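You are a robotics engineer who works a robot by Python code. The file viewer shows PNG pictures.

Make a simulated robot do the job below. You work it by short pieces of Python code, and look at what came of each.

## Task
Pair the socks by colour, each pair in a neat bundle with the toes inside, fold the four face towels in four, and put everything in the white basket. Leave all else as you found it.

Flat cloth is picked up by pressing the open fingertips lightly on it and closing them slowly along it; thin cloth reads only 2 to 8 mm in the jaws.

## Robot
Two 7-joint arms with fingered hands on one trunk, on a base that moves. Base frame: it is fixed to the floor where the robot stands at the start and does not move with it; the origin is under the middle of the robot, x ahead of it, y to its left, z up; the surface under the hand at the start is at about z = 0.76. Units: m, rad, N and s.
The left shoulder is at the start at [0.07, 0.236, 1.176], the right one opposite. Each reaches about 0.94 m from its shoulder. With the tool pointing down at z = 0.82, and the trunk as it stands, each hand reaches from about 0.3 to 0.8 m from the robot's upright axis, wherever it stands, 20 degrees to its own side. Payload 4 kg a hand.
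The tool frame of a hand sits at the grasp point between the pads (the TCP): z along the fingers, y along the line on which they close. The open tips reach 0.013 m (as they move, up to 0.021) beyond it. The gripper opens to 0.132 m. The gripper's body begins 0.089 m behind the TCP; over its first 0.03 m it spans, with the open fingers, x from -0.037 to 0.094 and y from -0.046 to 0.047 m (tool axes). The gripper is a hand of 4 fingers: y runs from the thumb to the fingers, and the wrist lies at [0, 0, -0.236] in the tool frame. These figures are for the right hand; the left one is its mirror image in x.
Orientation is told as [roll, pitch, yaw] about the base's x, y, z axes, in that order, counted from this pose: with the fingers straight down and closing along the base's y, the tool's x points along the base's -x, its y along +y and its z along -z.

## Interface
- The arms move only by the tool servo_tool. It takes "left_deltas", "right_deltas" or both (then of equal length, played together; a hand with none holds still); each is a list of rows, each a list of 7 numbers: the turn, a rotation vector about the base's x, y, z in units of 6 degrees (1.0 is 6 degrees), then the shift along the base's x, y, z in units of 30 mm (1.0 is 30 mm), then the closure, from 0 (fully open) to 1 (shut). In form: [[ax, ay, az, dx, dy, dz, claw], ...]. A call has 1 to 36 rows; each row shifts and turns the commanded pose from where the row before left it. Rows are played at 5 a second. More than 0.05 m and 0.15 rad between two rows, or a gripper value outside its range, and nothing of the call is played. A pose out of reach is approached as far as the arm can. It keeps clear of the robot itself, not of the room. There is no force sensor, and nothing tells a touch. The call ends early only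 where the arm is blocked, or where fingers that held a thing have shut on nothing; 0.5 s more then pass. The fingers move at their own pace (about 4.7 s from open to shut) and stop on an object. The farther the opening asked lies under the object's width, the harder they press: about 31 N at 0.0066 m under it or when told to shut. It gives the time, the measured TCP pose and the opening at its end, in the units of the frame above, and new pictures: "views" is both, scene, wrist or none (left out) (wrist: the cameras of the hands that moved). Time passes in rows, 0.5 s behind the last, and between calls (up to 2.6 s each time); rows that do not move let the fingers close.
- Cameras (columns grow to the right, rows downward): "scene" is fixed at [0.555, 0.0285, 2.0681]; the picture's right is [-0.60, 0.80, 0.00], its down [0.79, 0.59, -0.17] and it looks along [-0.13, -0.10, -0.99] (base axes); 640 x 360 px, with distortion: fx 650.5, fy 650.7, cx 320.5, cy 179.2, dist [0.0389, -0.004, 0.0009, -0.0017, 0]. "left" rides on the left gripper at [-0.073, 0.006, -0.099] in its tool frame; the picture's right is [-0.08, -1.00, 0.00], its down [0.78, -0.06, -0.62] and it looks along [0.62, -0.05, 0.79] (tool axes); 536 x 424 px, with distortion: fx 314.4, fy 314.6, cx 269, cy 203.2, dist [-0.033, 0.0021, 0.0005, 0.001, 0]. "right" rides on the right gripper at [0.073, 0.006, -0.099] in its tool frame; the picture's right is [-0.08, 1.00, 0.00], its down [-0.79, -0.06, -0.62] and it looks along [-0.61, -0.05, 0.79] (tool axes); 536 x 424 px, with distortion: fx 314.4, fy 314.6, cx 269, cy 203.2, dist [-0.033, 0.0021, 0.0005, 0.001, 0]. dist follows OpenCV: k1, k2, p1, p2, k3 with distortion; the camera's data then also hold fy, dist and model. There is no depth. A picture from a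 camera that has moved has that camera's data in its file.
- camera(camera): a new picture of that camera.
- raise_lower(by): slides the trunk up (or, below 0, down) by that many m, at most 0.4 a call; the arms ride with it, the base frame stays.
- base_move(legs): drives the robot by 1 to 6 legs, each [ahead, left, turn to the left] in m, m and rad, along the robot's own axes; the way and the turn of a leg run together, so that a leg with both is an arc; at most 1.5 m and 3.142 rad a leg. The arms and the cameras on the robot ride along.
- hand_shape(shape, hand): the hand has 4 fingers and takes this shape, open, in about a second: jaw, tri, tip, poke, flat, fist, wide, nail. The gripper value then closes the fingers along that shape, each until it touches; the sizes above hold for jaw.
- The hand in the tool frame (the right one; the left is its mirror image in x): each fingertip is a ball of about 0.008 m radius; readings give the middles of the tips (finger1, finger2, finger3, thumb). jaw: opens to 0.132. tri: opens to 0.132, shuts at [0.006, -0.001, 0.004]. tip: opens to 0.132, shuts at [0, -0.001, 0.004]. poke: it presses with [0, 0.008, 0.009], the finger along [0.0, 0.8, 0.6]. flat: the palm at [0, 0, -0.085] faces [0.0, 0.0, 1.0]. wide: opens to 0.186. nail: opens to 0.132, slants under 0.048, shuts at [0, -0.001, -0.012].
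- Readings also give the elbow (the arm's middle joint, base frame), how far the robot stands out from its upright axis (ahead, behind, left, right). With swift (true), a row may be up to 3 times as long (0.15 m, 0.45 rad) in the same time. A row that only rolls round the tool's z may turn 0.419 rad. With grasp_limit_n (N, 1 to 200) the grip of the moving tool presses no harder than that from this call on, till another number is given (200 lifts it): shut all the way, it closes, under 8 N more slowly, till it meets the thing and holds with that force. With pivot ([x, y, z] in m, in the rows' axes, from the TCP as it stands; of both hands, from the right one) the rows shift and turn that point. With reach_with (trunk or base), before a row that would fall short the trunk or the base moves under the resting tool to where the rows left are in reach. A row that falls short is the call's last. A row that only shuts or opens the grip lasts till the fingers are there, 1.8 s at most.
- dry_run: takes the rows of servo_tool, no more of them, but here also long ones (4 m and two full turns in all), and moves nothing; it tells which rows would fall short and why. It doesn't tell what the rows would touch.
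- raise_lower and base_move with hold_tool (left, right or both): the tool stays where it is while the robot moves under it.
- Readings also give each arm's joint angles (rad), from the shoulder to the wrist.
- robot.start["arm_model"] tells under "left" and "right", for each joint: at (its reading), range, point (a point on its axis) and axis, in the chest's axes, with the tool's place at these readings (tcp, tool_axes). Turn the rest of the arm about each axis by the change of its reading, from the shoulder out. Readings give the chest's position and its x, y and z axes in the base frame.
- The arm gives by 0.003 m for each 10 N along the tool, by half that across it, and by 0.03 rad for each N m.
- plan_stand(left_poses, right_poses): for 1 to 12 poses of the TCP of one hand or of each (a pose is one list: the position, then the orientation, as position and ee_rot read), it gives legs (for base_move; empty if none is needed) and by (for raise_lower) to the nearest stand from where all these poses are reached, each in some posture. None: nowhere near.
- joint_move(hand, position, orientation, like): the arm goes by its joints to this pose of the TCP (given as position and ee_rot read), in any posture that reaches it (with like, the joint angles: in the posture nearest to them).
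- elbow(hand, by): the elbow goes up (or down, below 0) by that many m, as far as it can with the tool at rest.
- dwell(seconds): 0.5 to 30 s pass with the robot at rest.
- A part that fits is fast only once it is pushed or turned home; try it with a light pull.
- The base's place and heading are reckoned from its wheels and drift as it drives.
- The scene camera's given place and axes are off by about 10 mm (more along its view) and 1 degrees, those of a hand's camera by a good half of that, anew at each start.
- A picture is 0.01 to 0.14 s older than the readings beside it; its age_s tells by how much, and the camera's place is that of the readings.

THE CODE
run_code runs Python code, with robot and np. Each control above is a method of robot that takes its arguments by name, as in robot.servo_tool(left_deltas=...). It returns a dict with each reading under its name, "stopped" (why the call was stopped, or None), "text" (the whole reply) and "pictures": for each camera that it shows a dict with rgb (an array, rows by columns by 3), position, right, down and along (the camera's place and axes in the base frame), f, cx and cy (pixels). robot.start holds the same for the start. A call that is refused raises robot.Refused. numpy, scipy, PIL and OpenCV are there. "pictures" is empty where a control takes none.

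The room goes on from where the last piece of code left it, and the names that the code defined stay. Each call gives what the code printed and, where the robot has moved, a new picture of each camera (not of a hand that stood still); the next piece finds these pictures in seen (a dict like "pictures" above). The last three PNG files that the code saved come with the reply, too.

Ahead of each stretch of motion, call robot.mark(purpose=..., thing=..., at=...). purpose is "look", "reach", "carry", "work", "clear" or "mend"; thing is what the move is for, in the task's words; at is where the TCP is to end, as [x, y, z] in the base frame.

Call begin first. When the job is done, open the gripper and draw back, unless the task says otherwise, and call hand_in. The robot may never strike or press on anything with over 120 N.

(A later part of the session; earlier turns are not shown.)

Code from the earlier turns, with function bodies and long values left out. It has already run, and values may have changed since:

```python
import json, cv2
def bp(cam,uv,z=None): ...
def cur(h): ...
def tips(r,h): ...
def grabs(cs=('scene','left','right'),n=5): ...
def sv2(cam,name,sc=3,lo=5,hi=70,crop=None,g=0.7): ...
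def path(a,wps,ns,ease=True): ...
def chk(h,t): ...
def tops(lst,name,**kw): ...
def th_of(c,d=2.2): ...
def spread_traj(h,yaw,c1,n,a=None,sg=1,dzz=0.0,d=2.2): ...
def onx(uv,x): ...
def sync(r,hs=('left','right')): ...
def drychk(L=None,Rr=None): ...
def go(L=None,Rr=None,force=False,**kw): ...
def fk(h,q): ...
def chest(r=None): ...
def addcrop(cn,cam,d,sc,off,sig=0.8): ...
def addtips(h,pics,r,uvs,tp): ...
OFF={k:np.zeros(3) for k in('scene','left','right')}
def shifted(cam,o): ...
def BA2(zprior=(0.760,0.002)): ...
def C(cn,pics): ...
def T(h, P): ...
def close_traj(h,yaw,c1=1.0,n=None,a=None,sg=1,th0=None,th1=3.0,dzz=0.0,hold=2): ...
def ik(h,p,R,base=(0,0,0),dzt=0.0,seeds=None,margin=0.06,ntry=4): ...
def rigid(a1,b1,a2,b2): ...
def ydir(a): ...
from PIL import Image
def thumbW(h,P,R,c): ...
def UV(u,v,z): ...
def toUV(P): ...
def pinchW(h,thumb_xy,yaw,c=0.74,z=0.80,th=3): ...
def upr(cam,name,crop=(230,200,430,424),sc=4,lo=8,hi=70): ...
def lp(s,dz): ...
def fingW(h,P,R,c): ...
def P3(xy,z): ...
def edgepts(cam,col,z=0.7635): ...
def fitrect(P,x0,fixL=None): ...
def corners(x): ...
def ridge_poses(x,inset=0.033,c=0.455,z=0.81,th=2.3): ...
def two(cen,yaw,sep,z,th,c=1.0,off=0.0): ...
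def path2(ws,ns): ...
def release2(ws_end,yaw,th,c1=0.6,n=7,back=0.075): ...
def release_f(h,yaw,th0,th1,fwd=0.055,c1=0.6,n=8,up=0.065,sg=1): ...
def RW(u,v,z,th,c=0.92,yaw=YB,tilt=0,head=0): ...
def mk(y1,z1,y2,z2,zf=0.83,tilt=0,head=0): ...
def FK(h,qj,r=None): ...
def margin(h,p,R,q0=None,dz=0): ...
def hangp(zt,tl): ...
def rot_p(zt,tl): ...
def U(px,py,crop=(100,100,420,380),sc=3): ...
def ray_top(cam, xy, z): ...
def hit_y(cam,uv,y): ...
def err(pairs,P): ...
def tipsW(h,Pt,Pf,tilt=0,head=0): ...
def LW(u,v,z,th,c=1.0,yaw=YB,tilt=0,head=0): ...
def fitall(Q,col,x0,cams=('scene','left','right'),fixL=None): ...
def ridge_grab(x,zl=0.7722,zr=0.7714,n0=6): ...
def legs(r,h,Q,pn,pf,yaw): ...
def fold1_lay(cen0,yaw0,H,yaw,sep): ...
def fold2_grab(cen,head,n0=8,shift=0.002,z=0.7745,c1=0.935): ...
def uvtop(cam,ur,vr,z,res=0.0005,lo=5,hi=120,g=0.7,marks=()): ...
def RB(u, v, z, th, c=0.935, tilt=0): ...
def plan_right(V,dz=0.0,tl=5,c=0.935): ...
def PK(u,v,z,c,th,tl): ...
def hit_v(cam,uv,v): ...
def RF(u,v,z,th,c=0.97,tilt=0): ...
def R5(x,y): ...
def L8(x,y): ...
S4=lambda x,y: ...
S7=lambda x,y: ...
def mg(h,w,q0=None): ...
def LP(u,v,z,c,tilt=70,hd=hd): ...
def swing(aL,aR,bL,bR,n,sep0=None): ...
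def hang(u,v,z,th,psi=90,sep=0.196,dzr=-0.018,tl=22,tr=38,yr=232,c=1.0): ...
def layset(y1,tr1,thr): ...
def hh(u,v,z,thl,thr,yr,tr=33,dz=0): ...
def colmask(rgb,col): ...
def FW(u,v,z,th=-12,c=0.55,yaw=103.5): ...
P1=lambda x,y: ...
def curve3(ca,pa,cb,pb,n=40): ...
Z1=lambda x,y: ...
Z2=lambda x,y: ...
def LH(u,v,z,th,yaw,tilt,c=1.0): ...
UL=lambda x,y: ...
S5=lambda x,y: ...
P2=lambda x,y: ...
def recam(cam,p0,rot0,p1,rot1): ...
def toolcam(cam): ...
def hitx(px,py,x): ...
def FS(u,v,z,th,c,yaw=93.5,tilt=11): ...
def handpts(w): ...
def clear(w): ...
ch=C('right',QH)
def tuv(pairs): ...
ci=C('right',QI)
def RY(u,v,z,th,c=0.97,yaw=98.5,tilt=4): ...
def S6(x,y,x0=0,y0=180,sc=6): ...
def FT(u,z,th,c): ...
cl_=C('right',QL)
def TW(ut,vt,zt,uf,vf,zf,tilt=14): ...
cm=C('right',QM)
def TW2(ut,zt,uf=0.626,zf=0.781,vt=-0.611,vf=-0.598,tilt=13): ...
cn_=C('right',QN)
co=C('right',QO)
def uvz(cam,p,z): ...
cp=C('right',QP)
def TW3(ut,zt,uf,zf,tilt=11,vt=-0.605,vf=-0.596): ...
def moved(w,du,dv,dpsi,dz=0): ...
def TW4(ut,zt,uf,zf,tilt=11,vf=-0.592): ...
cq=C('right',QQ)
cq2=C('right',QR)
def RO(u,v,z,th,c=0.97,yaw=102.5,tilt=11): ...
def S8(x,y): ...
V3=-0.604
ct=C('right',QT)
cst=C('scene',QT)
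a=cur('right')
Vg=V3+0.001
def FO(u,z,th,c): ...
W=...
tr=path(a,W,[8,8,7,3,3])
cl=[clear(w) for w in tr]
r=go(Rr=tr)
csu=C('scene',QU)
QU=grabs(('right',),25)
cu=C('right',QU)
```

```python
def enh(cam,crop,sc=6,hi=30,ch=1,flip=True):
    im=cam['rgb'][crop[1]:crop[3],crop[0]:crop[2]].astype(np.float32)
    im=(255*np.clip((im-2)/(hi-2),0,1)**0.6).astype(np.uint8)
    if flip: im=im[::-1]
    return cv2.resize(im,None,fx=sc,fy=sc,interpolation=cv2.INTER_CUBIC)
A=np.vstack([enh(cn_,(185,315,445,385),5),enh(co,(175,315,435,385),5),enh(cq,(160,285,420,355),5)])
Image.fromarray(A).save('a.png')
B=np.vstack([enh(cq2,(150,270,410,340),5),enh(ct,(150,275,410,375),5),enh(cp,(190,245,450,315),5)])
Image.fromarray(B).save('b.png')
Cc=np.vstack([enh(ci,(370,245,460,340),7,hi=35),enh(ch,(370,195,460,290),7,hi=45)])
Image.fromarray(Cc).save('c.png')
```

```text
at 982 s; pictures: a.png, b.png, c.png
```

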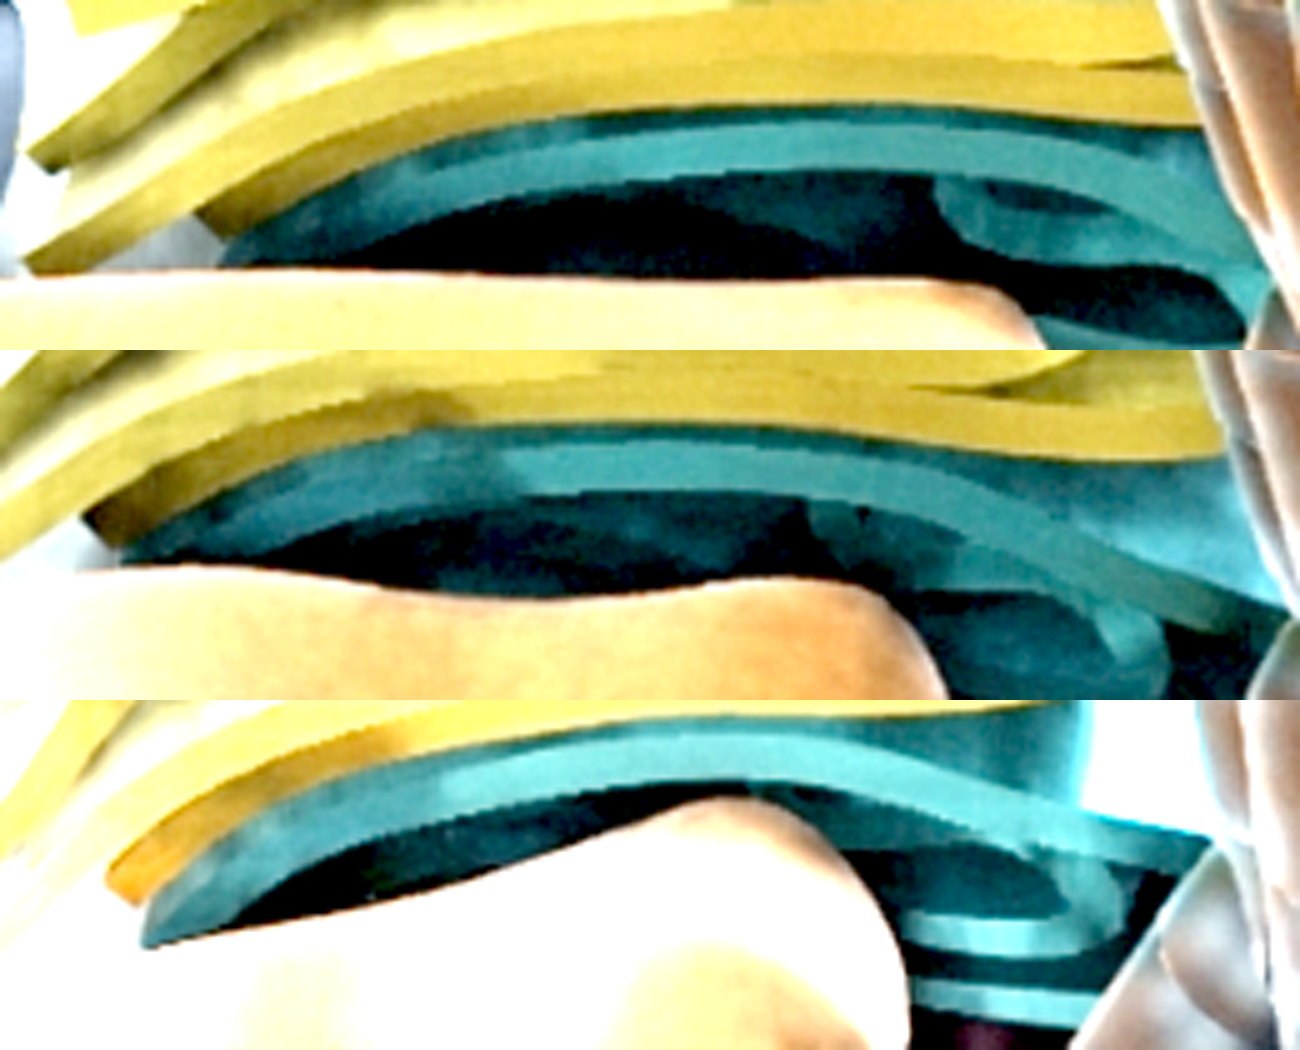

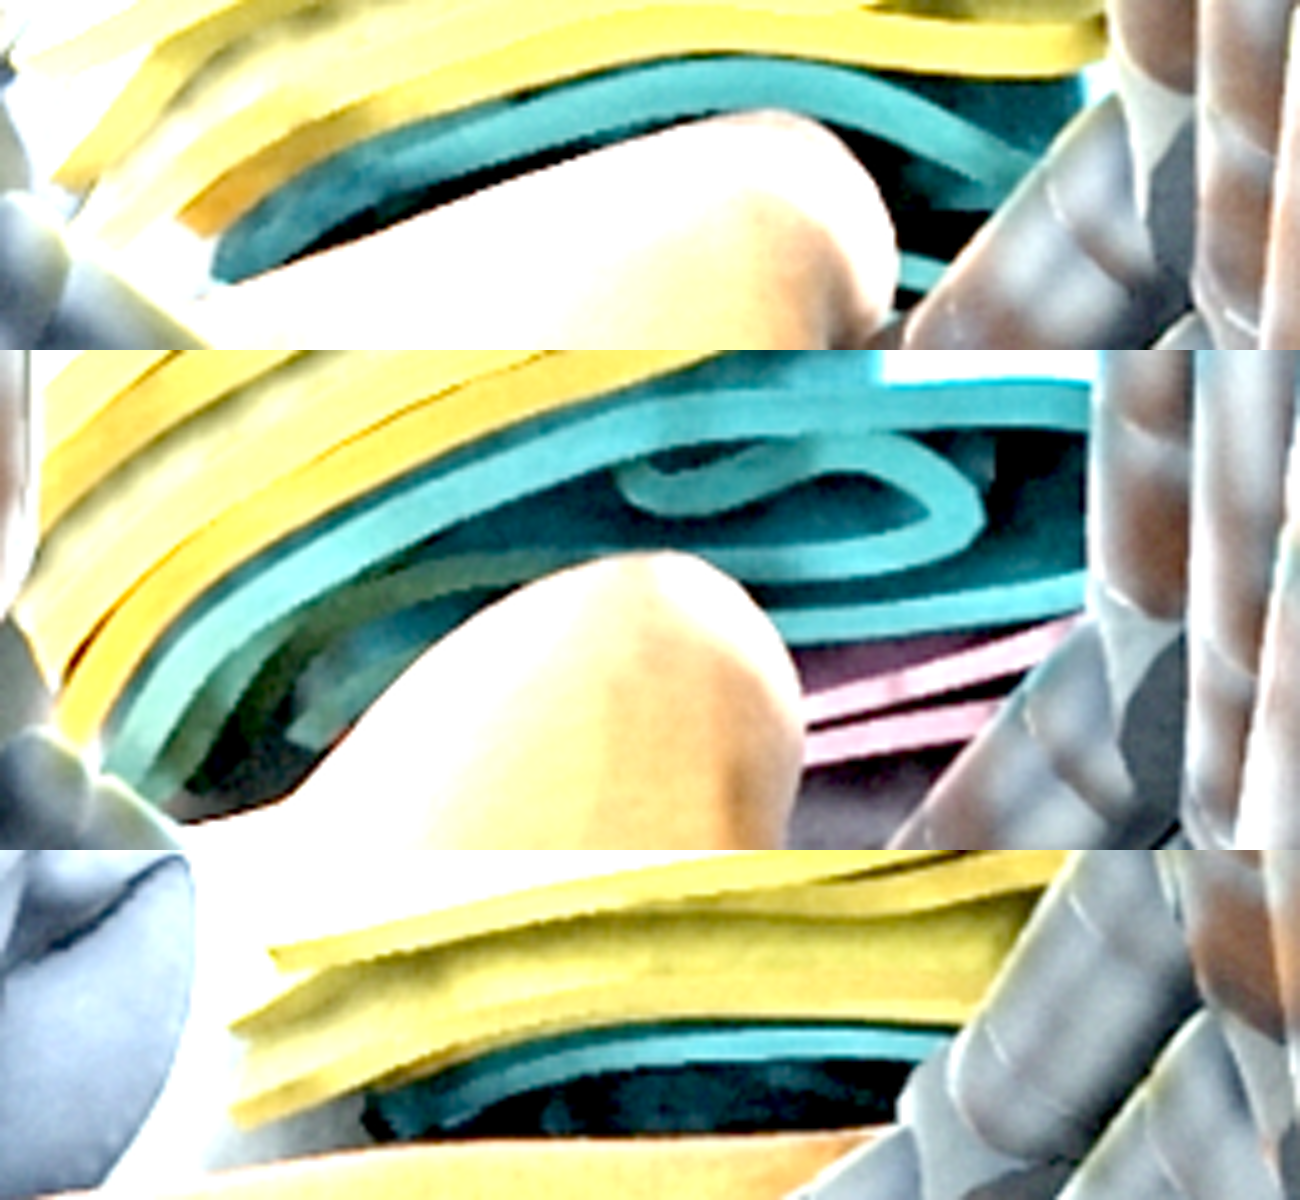

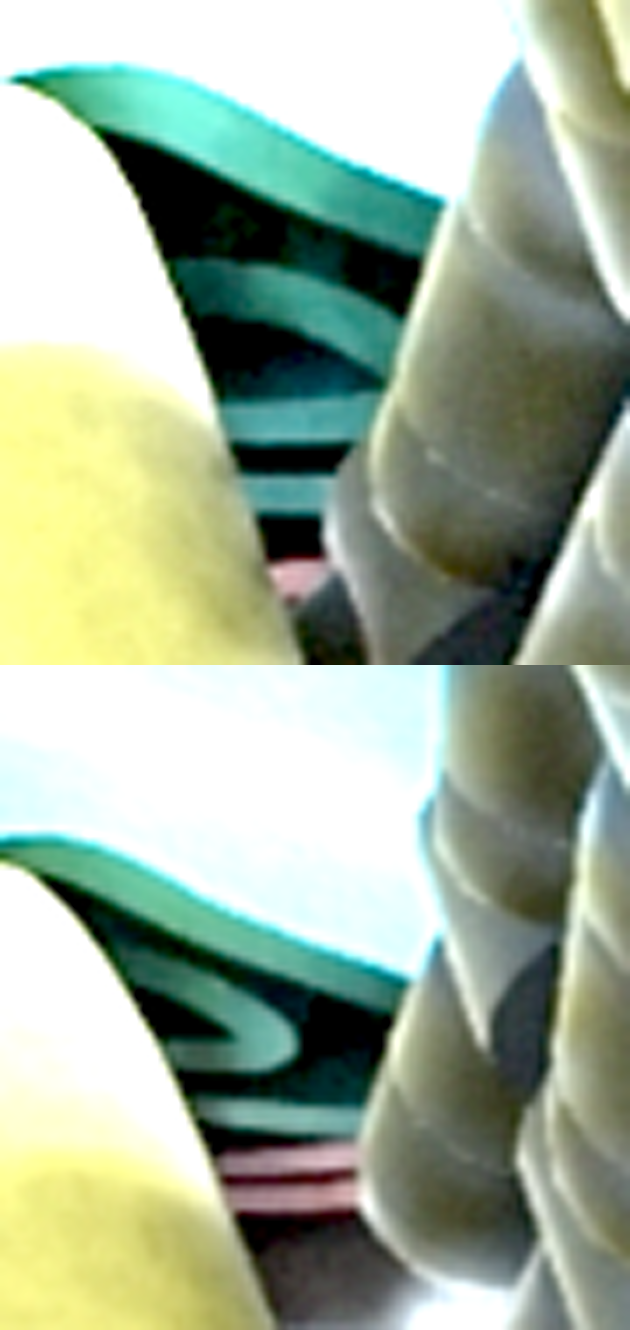

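```python
lst=[]
for k,v_ in list(globals().items()):
    if isinstance(v_,dict) and not k.startswith('_'):
        cams=[c for c in('scene','left','right') if c in v_ and isinstance(v_[c],dict) and 'rgb' in v_[c]]
        if cams: lst.append((k,''.join(c[0] for c in cams)))
print(len(lst),lst)
print([k for k in QU['right'].keys()])
```

```text
30 [('seen', 'slr'), ('P4', 'slr'), ('P5', 'slr'), ('Q', 'sr'), ('QA', 'slr'), ('Qs', 'slr'), ('Qa', 'sr'), ('QT1', 'slr'), ('QY1', 'slr'), ('QY2', 'slr'), ('Q0', 'lr'), ('QF1', 'sr'), ('QF2', 'sr'), ('QG', 'sr'), ('QH', 'r'), ('QI', 'r'), ('QI2', 'r'), ('QI3', 'r'), ('QJ', 'sr'), ('QK', 'sr'), ('QL', 'sr'), ('QM', 'sr'), ('QN', 'r'), ('QO', 'r'), ('QP', 'r'), ('QQ', 'r'), ('QR', 'r'), ('QS', 'sr'), ('QT', 'sr'), ('QU', 'r')]
['position', 'right', 'down', 'along', 'f', 'cx', 'cy', 'fy', 'dist', 'model', 'age_s', 'rgb']
at 982 s; pictures: none, as the robot has not moved
```

```python
def row(q):
    out=[]
    for c in('scene','left','right'):
        if c in q:
            im=q[c]['rgb'].astype(np.float32); im=(255*np.clip((im-3)/(130-3),0,1)**0.7).astype(np.uint8)
            out.append(cv2.resize(im,(int(im.shape[1]*300/im.shape[0]),300)))
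        else: out.append(np.zeros((300,533 if c=='scene' else 379,3),np.uint8))
    return np.hstack(out)
Image.fromarray(np.vstack([row(globals()[k]) for k in('QA','Qs','Qa','QT1')])).save('a.png')
Image.fromarray(np.vstack([row(globals()[k]) for k in('Q0','Q','QY1','QY2')])).save('b.png')
import os,glob
print(sorted(glob.glob('*.png')))
```

```text
['a.png', 'b.png', 'c.png', 'l.png', 'r.png', 'r0.png', 's.png', 's0.png', 'scene.png', 't.png', 't1.png', 't2.png', 't3.png', 'x.png']
at 982 s; pictures: a.png, b.png
```

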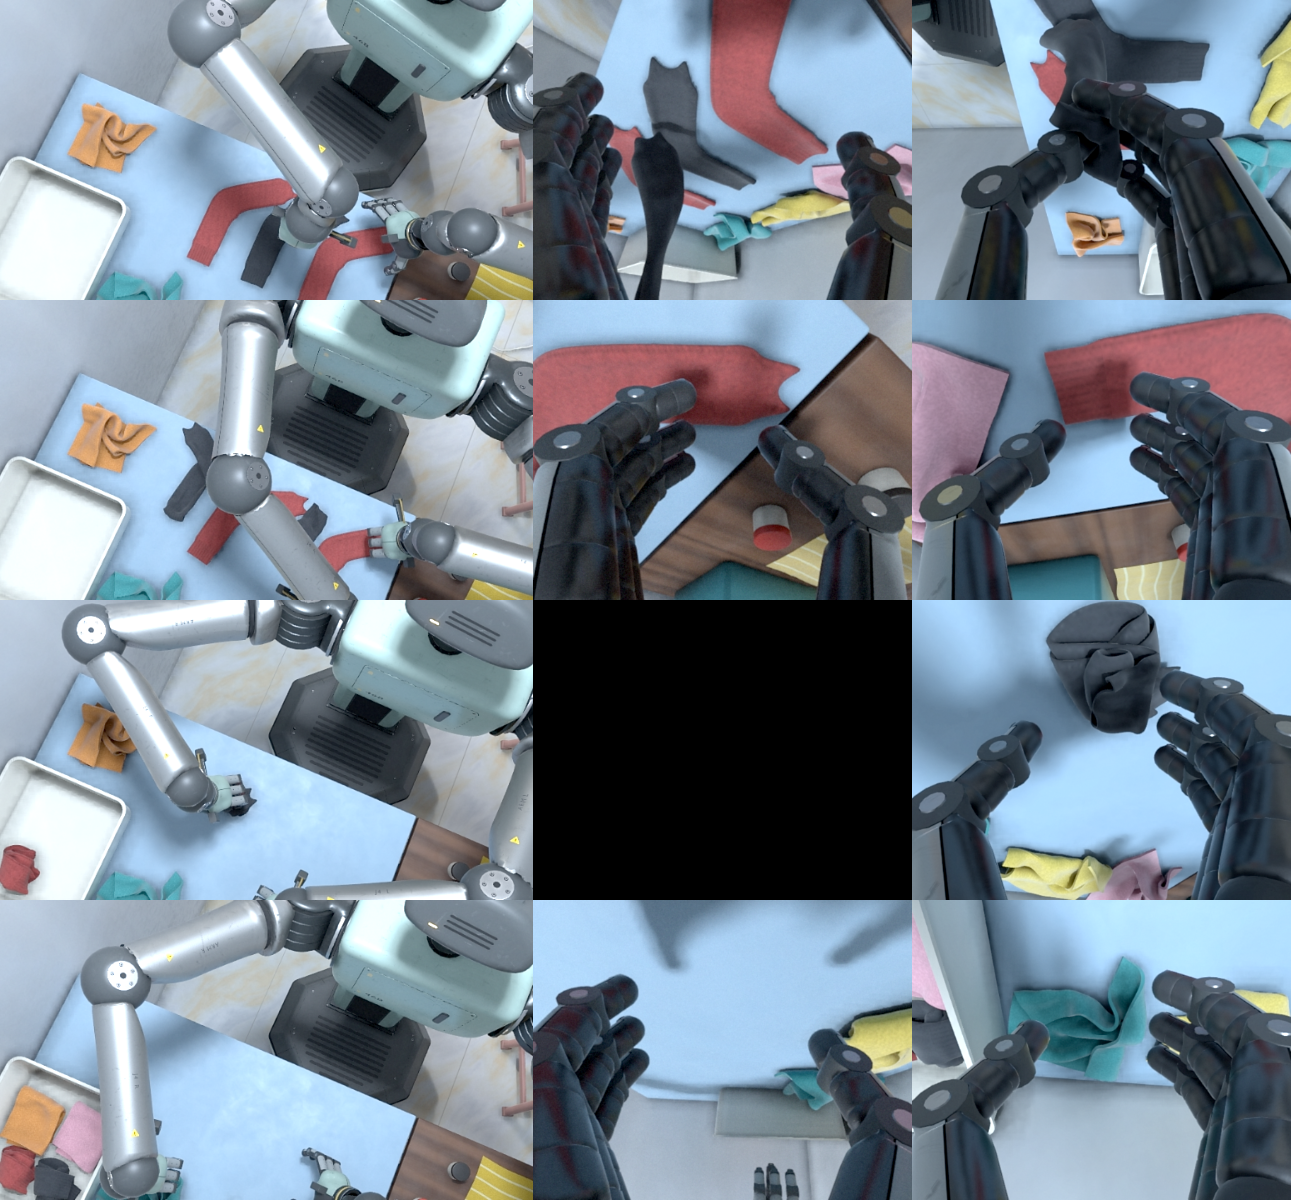

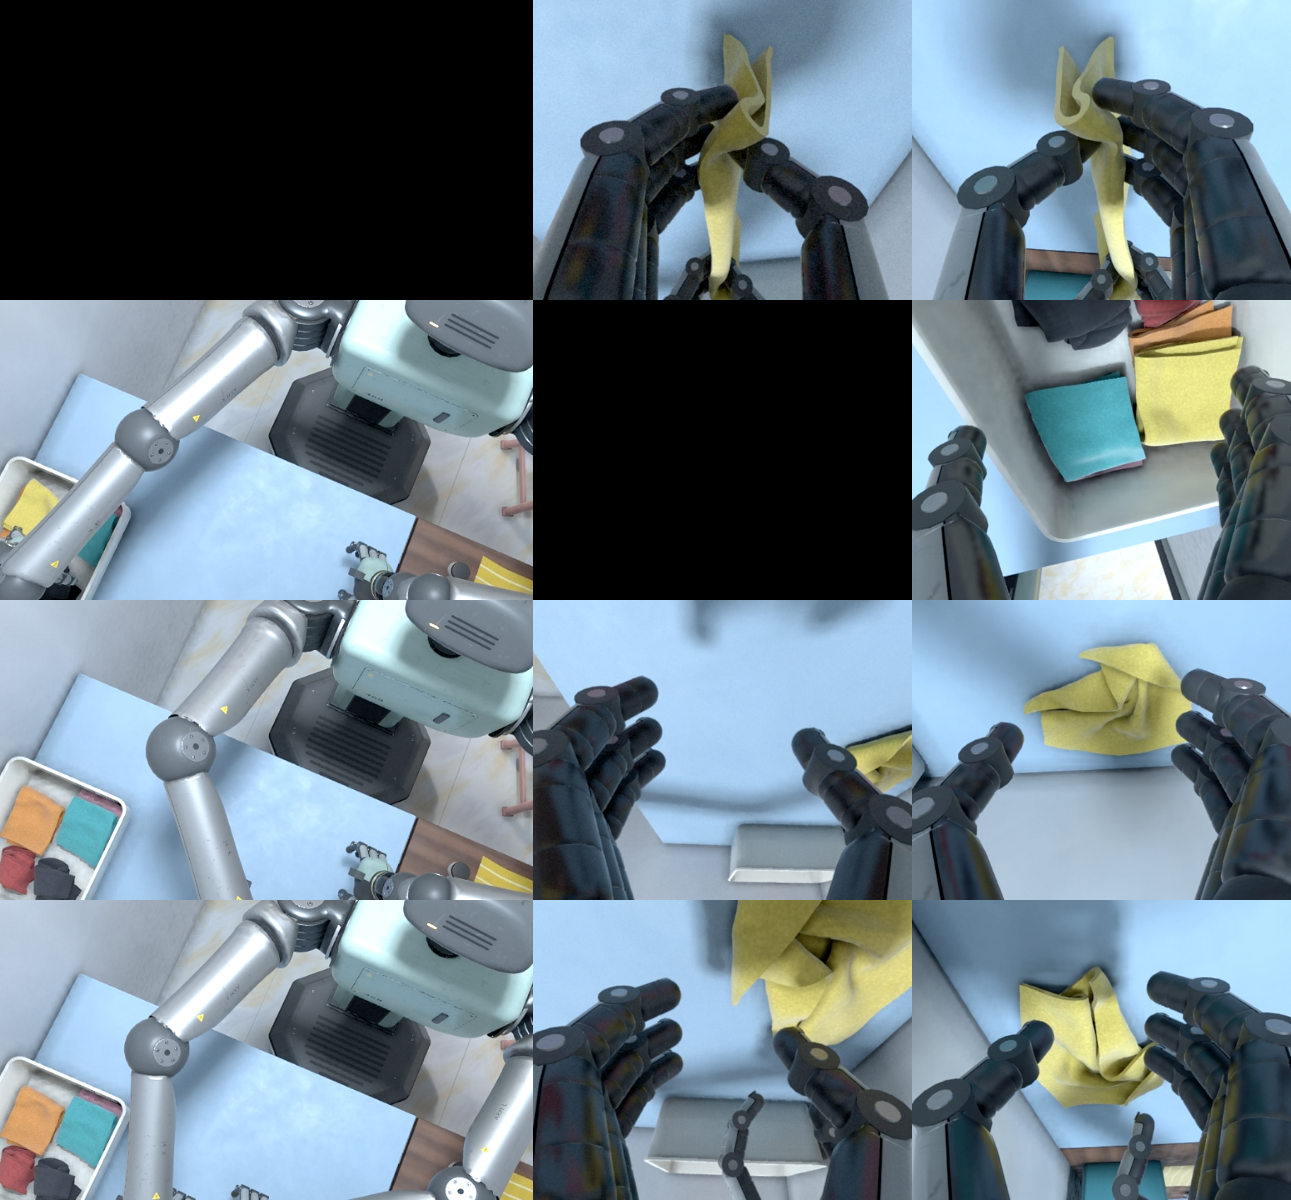

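```python
print('yellow apex R',tuv([(cl_,(848,34)),(cu,(779,490))]))
print('yellow top R  ',tuv([(cm,(680,446)),(cu,(675,520))]))
print('yellow left end',tuv([(cl_,(720,596)),(cu,(705,766))]),'tube end',tuv([(cl_,(395,515)),(cu,(481,690))]),'corner',tuv([(cl_,(287,128)),(cu,(458,455))]))
print('teal apex R',tuv([(cl_,(925,5)),(cu,(829,436))]),'teal apex L',tuv([(cl_,(843,497)),(cu,(793,700))]))
print('pink apex R',tuv([(cl_,(1022,8)),(cm,(850,353))]))
for nm,p in[('L1 corner',(338,586)),('hook',(548,697)),('inner apex',(692,686)),('patch',(696,702)),('L4 corner',(418,597))]: print(nm,hit_v(ct,P2(*p),-0.538))
Image.fromarray(uvtop(cu,(0.57,0.78),(-0.57,-0.39),0.822,res=0.00025)).save('a.png')
```

```text
yellow apex R [ 0.6353 -0.5409  0.8323]
yellow top R   [ 0.6656 -0.526   0.828 ]
yellow left end [ 0.6479 -0.3915  0.8153] tube end [ 0.7442 -0.4246  0.8164] corner [ 0.7451 -0.5339  0.805 ]
teal apex R [ 0.6131 -0.5406  0.7955] teal apex L [ 0.6163 -0.4298  0.811 ]
pink apex R [ 0.597  -0.5394  0.7898]
L1 corner [ 0.7271 -0.538   0.7869]
hook [ 0.6648 -0.538   0.8071]
inner apex [ 0.6359 -0.538   0.7971]
patch [ 0.6349 -0.538   0.8011]
L4 corner [ 0.7047 -0.538   0.7857]
at 982 s; pictures: a.png
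```

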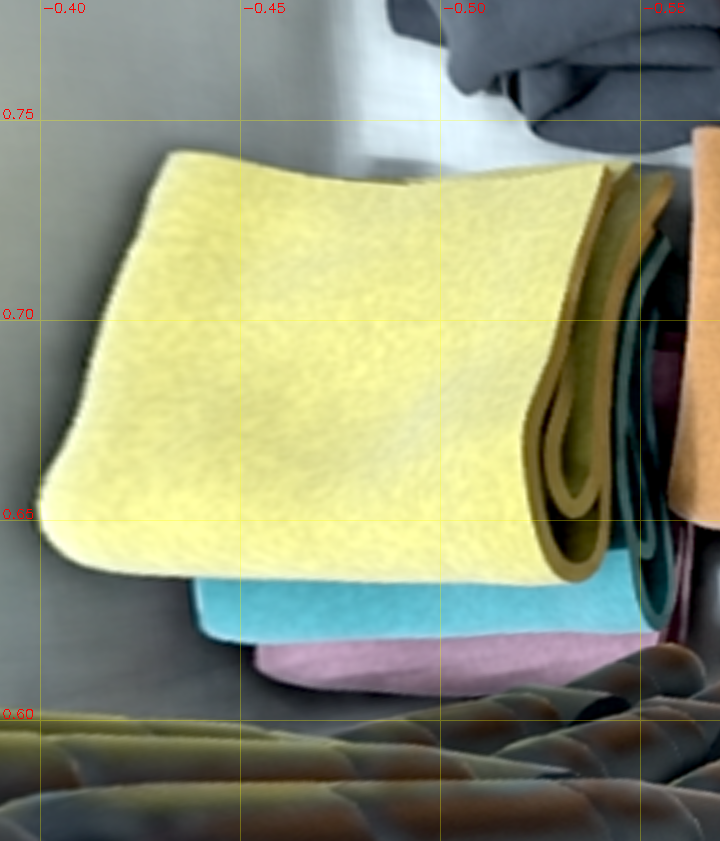

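```python
a=cur('right'); V4=-0.484
def FL(u,z,th,c,v=V4,tilt=2): return FS(u,v,z,th,c,yaw=103,tilt=tilt)
W=[FL(0.617,0.886,-12,0.0,v=-0.545,tilt=7),FL(0.615,0.862,-15,0.0,v=-0.49),FL(0.618,0.823,-17,0.0),FL(0.634,0.8225,-19,0.10),FL(0.646,0.829,-19,0.30),FL(0.657,0.840,-19,0.60)]
tr=path(a,W,[4,4,4,3,5,8])
cl=[clear(w) for w in tr]
print({k:min(c_[k] for c_ in cl) for k in cl[0]}, chk('right',tr),[mg('right',w)[0] for w in W])
robot.mark(purpose='mend',thing='yellow face towel: raise its fold, to move it off the teal one',at=list(map(float,tr[-1][0])))
r=go(Rr=tr); print(r['stands out'])
QV=grabs(('right',),6); cv_=C('right',QV); sv2(cv_,'a.png',sc=2,lo=5,hi=100)
print(np.round([np.r_[toUV(t+OFF['right']),t[2]] for t in tips(r,'right')],4))
```

```text
{'near': (0.01, 'dj'), 'right': (0.02, 'cam'), 'left': (0.041, 'dj'), 'far': (0.106, 'ttip')} (np.float64(0.017), np.float64(0.031)) [0.29, 0.36, 0.43, 0.456, 0.452, 0.441]
right pos [0.7845, -0.3006, 0.8559] err [0.003  0.0042 0.0018] rot [-19.5   2.1 103.1] w 0.052 elb [0.4428, -0.4651, 1.205]
t 991.5 stopped None chest [0.0785, -0.0075, 1.1741]
right tips(tool mm) [[34.1, 4.9], [34.8, 5.8], [33.5, 5.1], [-36.1, 4.4]] tipz [0.8327 0.8308 0.8311 0.8558]
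[0.68, 0.29, 0.48, 0.61]
[[ 0.6616 -0.5043  0.8407]
 [ 0.6614 -0.4814  0.8388]
 [ 0.6625 -0.4588  0.8391]
 [ 0.7277 -0.4812  0.8638]]
at 991 s; pictures: scene, right, a.png
```

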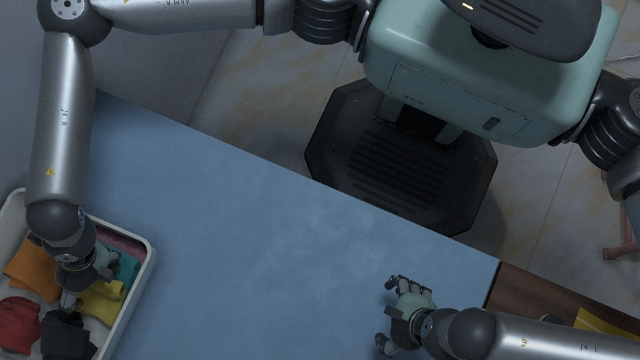

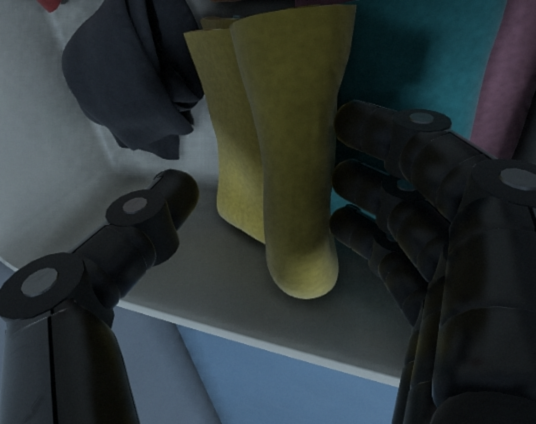

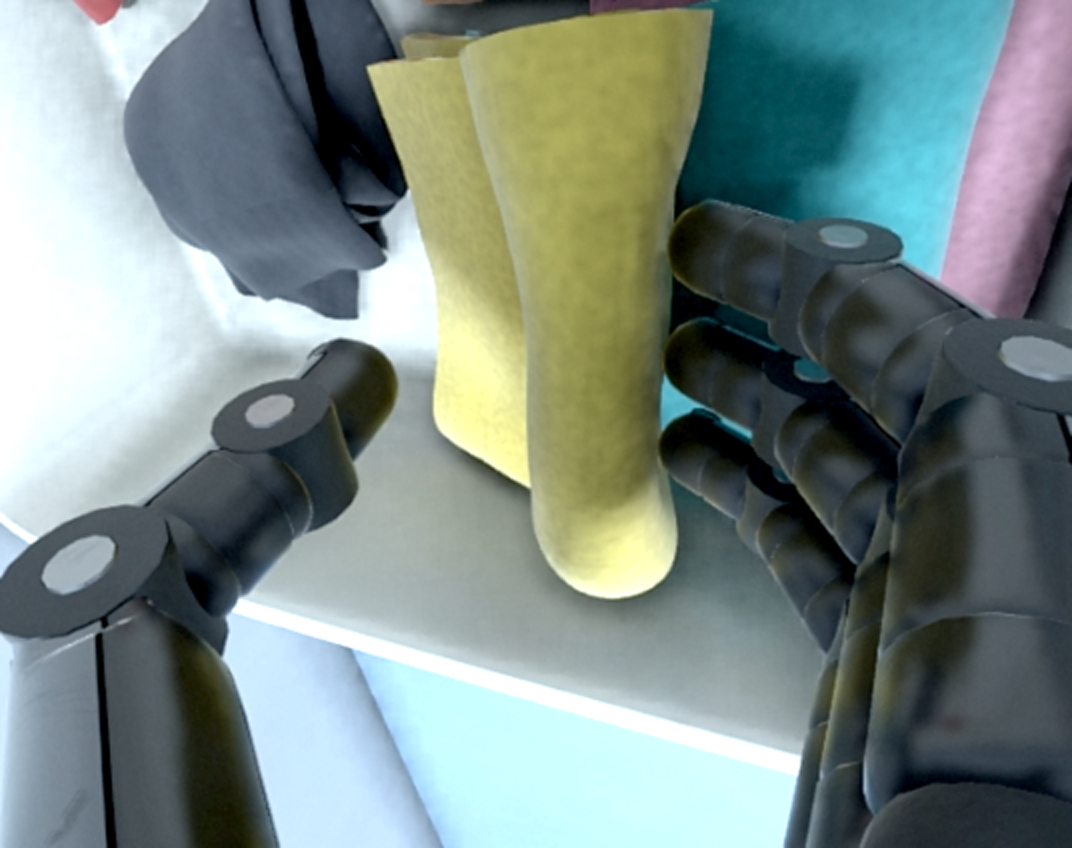

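```python
print('top',hit_v(cv_,P2(612,598),-0.425),hit_v(cv_,P2(535,510),-0.425))
a=cur('right')
W=[FL(0.660,0.8385,-6,0.72),FL(0.668,0.8385,-4,0.90),FL(0.672,0.8395,-5,0.97)]
tr=path(a,W,[4,5,2]); tr+=[tr[-1]]*2
V5=-0.603
W2=[RY(0.706,V4,0.887,-13,yaw=103,tilt=2),RY(0.730,V4-0.008,0.944,-20,yaw=103,tilt=4),RY(0.740,-0.55,0.965,-24,yaw=102.5,tilt=9),RY(0.742,V5,0.945,-26,yaw=102,tilt=13)]
tr2=path(tr[-1],W2,[4,4,4,4])
cl=[clear(w) for w in tr+tr2]
print({k:min(c_[k] for c_ in cl) for k in cl[0]}, chk('right',tr+tr2),[mg('right',w)[0] for w in W+W2])
robot.mark(purpose='mend',thing='yellow face towel: pinch its fold',at=list(map(float,tr[-1][0])))
r=go(Rr=tr)
print(np.round([np.r_[toUV(t+OFF['right']),t[2]] for t in tips(r,'right')],4))
if 0.005<r['right_gripper_width']<0.016:
    robot.mark(purpose='mend',thing='yellow face towel: carry it over the orange one',at=list(map(float,tr2[-1][0])))
    r=go(Rr=tr2); print(r['stands out'])
QW=grabs(('scene','right',),6); cw=C('right',QW); sv2(cw,'a.png',sc=2,lo=5,hi=110)
csw=C('scene',QW); sv2(csw,'b.png',sc=8,lo=5,hi=140,crop=(0,210,150,360))
```

```text
top [ 0.6768 -0.425   0.8579] [ 0.7039 -0.425   0.835 ]
{'near': (0.024, 'mj'), 'right': (0.008, 'cam'), 'left': (0.043, 'dj'), 'far': (0.134, 'tmj')} (np.float64(0.019), np.float64(0.057)) [0.326, 0.309, 0.317, 0.351, 0.353, 0.36, 0.415]
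right pos [0.7782, -0.3023, 0.8448] err [0.0028 0.0041 0.0013] rot [ -5.7   2.1 103.3] w 0.0071 elb [0.486, -0.4129, 1.2119]
t 994.3 stopped None chest [0.0789, -0.0073, 1.1741]
right tips(tool mm) [[8.1, 3.8], [14.5, 6.1], [7.6, 4.6], [-12.9, 2.9]] tipz [0.8331 0.8293 0.8306 0.8352]
[[ 0.678  -0.5045  0.8411]
 [ 0.6719 -0.4817  0.8373]
 [ 0.6787 -0.4576  0.8386]
 [ 0.6988 -0.4817  0.8432]]
right pos [0.8642, -0.4032, 0.9441] err [0.0022 0.0044 0.0011] rot [-27.3  12.9 102. ] w 0.0071 elb [0.4399, -0.4649, 1.2291]
t 998.1 stopped None chest [0.0785, -0.0077, 1.1764]
right tips(tool mm) [[8.1, 3.8], [12.7, 6.6], [7.8, 2.3], [-12.9, 2.9]] tipz [0.9343 0.9246 0.9254 0.9394]
[0.71, 0.29, 0.48, 0.64]
at 999 s; pictures: scene, right, a.png, b.png
```

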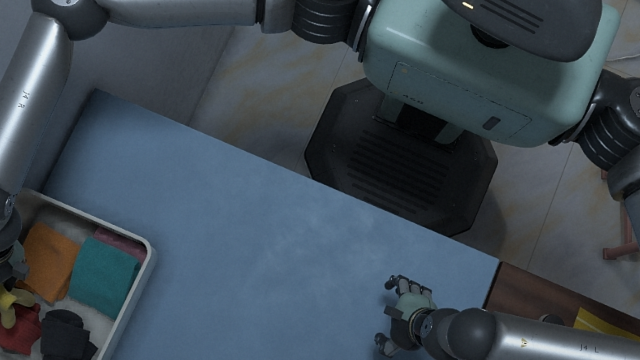

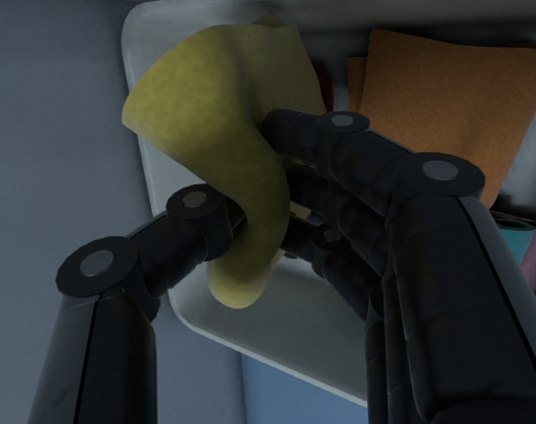

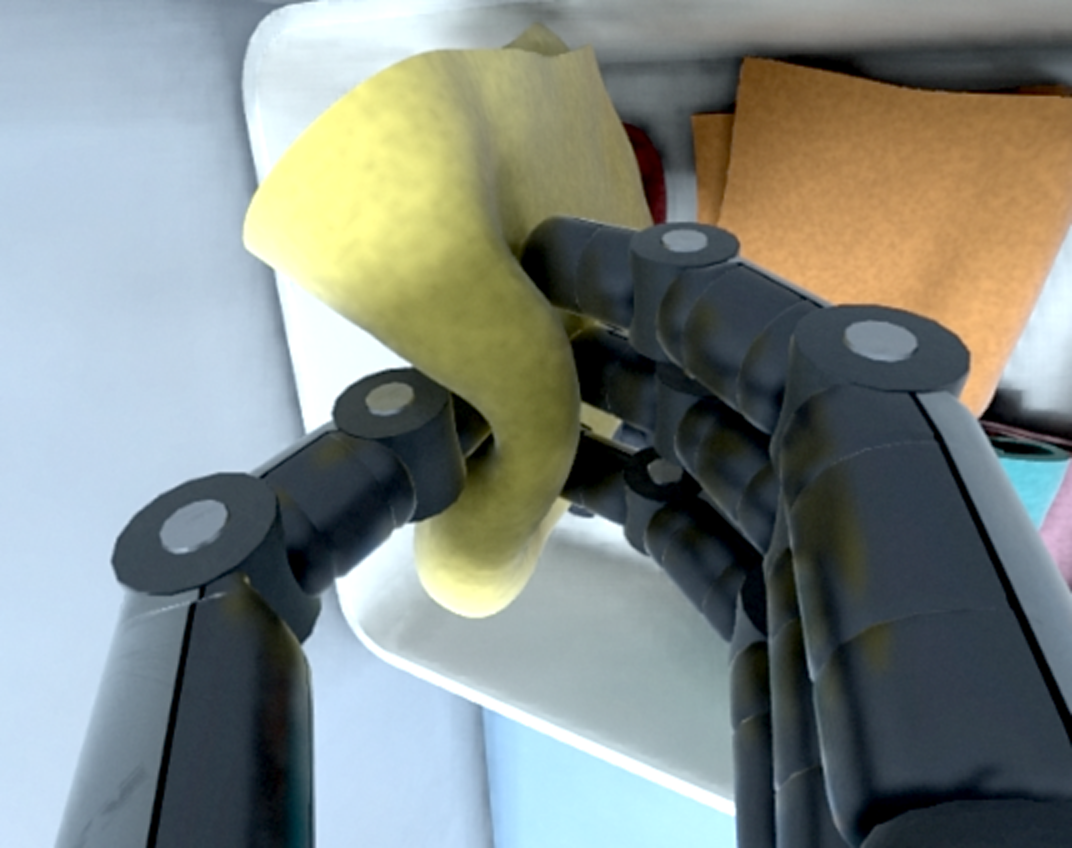

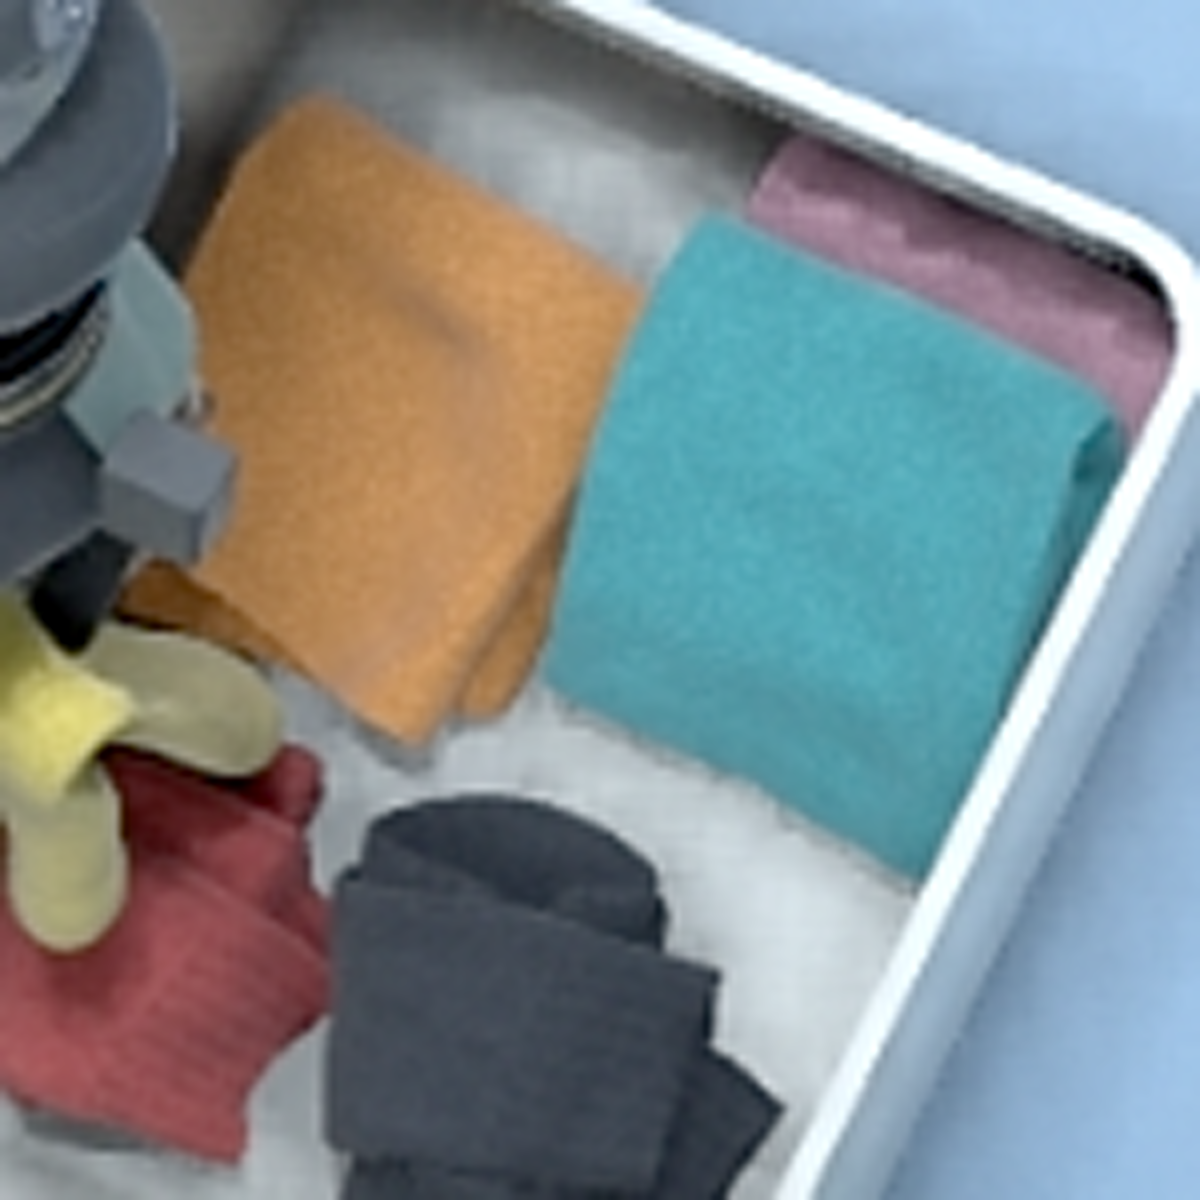

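```python
a=cur('right'); V5=-0.609
def RZ(u,z,th,c=0.97): return RY(u,V5,z,th,c,yaw=102,tilt=15)
W=[RZ(0.734,0.890,-26),RZ(0.715,0.871,-24),RZ(0.694,0.854,-18),RZ(0.680,0.838,-12),RZ(0.670,0.825,-11)]
tr=path(a,W,[4,3,3,3,3])
cl=[clear(w) for w in tr]
print({k:min(c_[k] for c_ in cl) for k in cl[0]}, chk('right',tr),[mg('right',w)[0] for w in W])
robot.mark(purpose='mend',thing='yellow face towel: lay it on the orange one',at=list(map(float,tr[-1][0])))
r=go(Rr=tr); print(r['stands out'])
QX=grabs(('scene','right',),6); cx_=C('right',QX); sv2(cx_,'a.png',sc=2,lo=5,hi=100)
csx=C('scene',QX); sv2(csx,'b.png',sc=8,lo=5,hi=140,crop=(0,210,150,360))
print(np.round([np.r_[toUV(t+OFF['right']),t[2]] for t in tips(r,'right')],4))
```

```text
{'near': (0.015, 'mj'), 'right': (0.004, 'cam'), 'left': (0.148, 'palm'), 'far': (0.121, 'tdj')} (np.float64(0.016), np.float64(0.035)) [0.493, 0.484, 0.42, 0.367, 0.37]
right pos [0.7951, -0.4259, 0.8249] err [0.0017 0.0044 0.0019] rot [-11.9  15.1 102.4] w 0.0065 elb [0.455, -0.455, 1.1969]
t 1002.1 stopped None chest [0.0785, -0.0077, 1.1764]
right tips(tool mm) [[8.1, 3.8], [14.5, 5.5], [7.8, 2.3], [-11.4, 2.7]] tipz [0.8176 0.8089 0.8071 0.8165]
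[0.65, 0.29, 0.48, 0.64]
[[ 0.6657 -0.629   0.8256]
 [ 0.6602 -0.6079  0.8169]
 [ 0.6666 -0.584   0.8151]
 [ 0.685  -0.6053  0.8245]]
at 1002 s; pictures: scene, right, a.png, b.png
```

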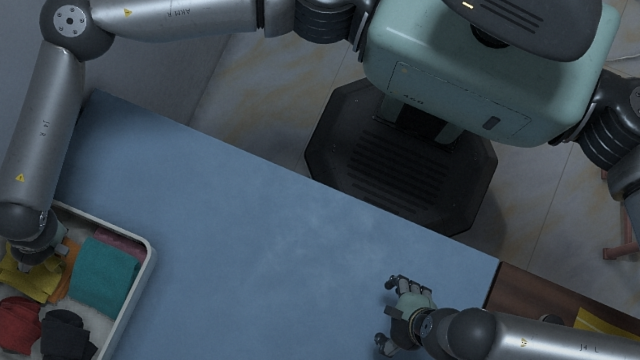

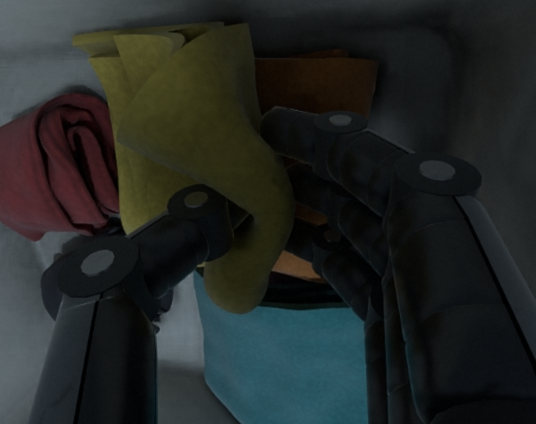

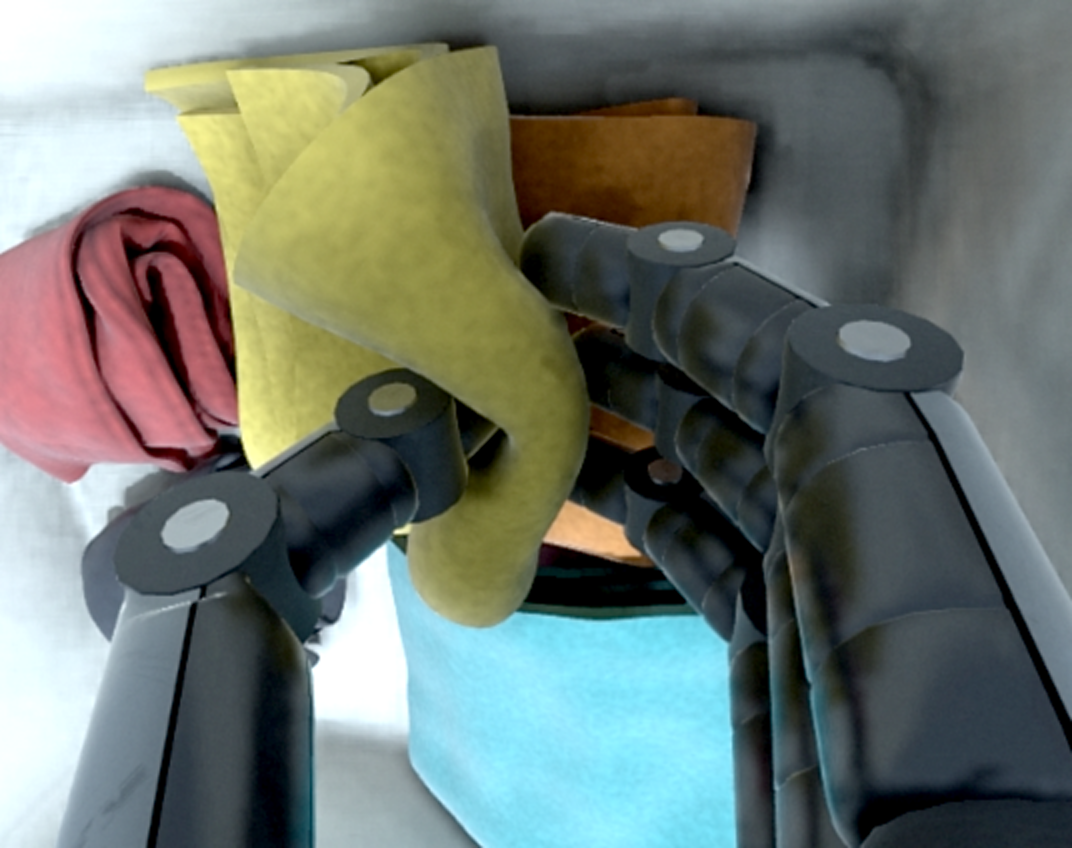

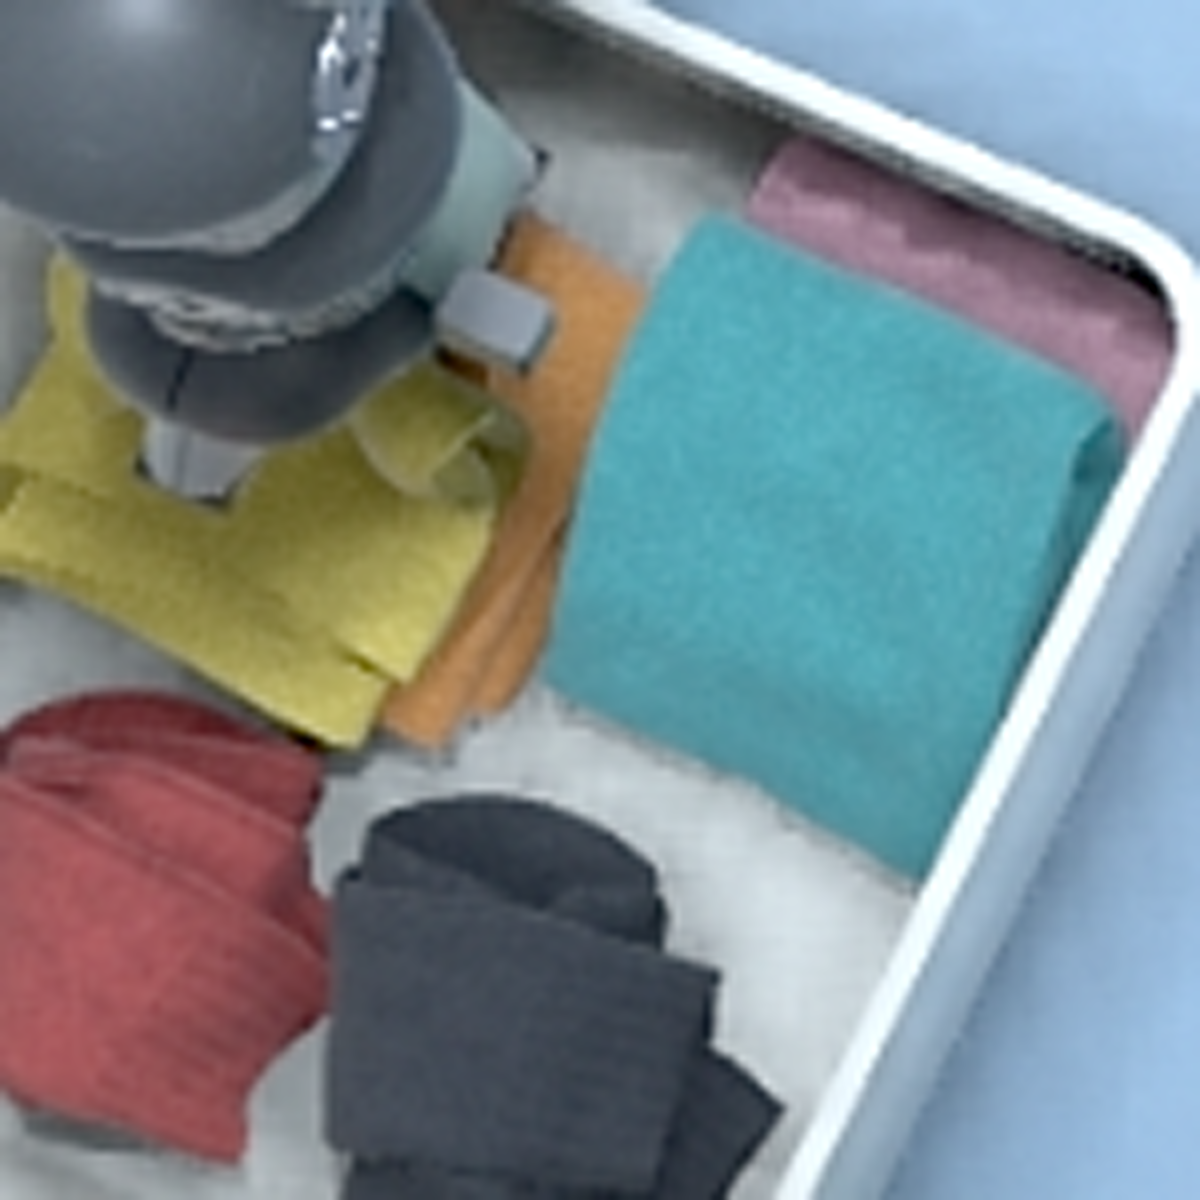

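```python
print('L1',uvz(cx_,(227,71),0.80),'L2',uvz(cx_,(180,117),0.795),'L3',uvz(cx_,(146,75),0.79))
for nm,p,z in[('top tube',(405,685),0.81),('lower tube',(355,748),0.797)]: print(nm,np.round(toUV(bp(csx,[S8(*p)],z)[0]),3))
a=cur('right'); V5=-0.600
W=[RY(0.666,-0.604,0.845,-10,yaw=103,tilt=14),RY(0.668,V5,0.860,-10,yaw=103.5,tilt=13),RY(0.675,V5,0.840,-11,yaw=103.5,tilt=13),RY(0.672,V5,0.825,-11,yaw=103.5,tilt=13)]
tr=path(a,W,[2,3,3,2])
cl=[clear(w) for w in tr]
print({k:min(c_[k] for c_ in cl) for k in cl[0]}, chk('right',tr),[mg('right',w)[0] for w in W])
robot.mark(purpose='mend',thing='yellow face towel: even its halves',at=list(map(float,tr[-1][0])))
r=go(Rr=tr); print(r['stands out'])
QX=grabs(('scene','right',),6); cx_=C('right',QX); sv2(cx_,'a.png',sc=2,lo=5,hi=100)
csx=C('scene',QX); sv2(csx,'b.png',sc=8,lo=5,hi=140,crop=(0,210,150,360))
```

```text
L1 [0.745, -0.667] L2 [0.764, -0.659] L3 [0.775, -0.669]
top tube [ 0.742 -0.556]
lower tube [ 0.761 -0.564]
{'near': (0.014, 'mj'), 'right': (0.009, 'cam'), 'left': (0.143, 'palm'), 'far': (0.156, 'tmj')} (np.float64(0.011), np.float64(0.015)) [0.329, 0.311, 0.354, 0.374]
right pos [0.7949, -0.4166, 0.8254] err [0.0017 0.0045 0.0024] rot [-11.6  13.2 103.5] w 0.0065 elb [0.4558, -0.453, 1.1991]
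t 1004.6 stopped None chest [0.0783, -0.0077, 1.1761]
right tips(tool mm) [[6.7, 4.1], [14.5, 5.5], [7.8, 2.3], [-11.4, 2.7]] tipz [0.8172 0.8094 0.8084 0.8169]
[0.66, 0.29, 0.48, 0.64]
at 1005 s; pictures: scene, right, a.png, b.png
```

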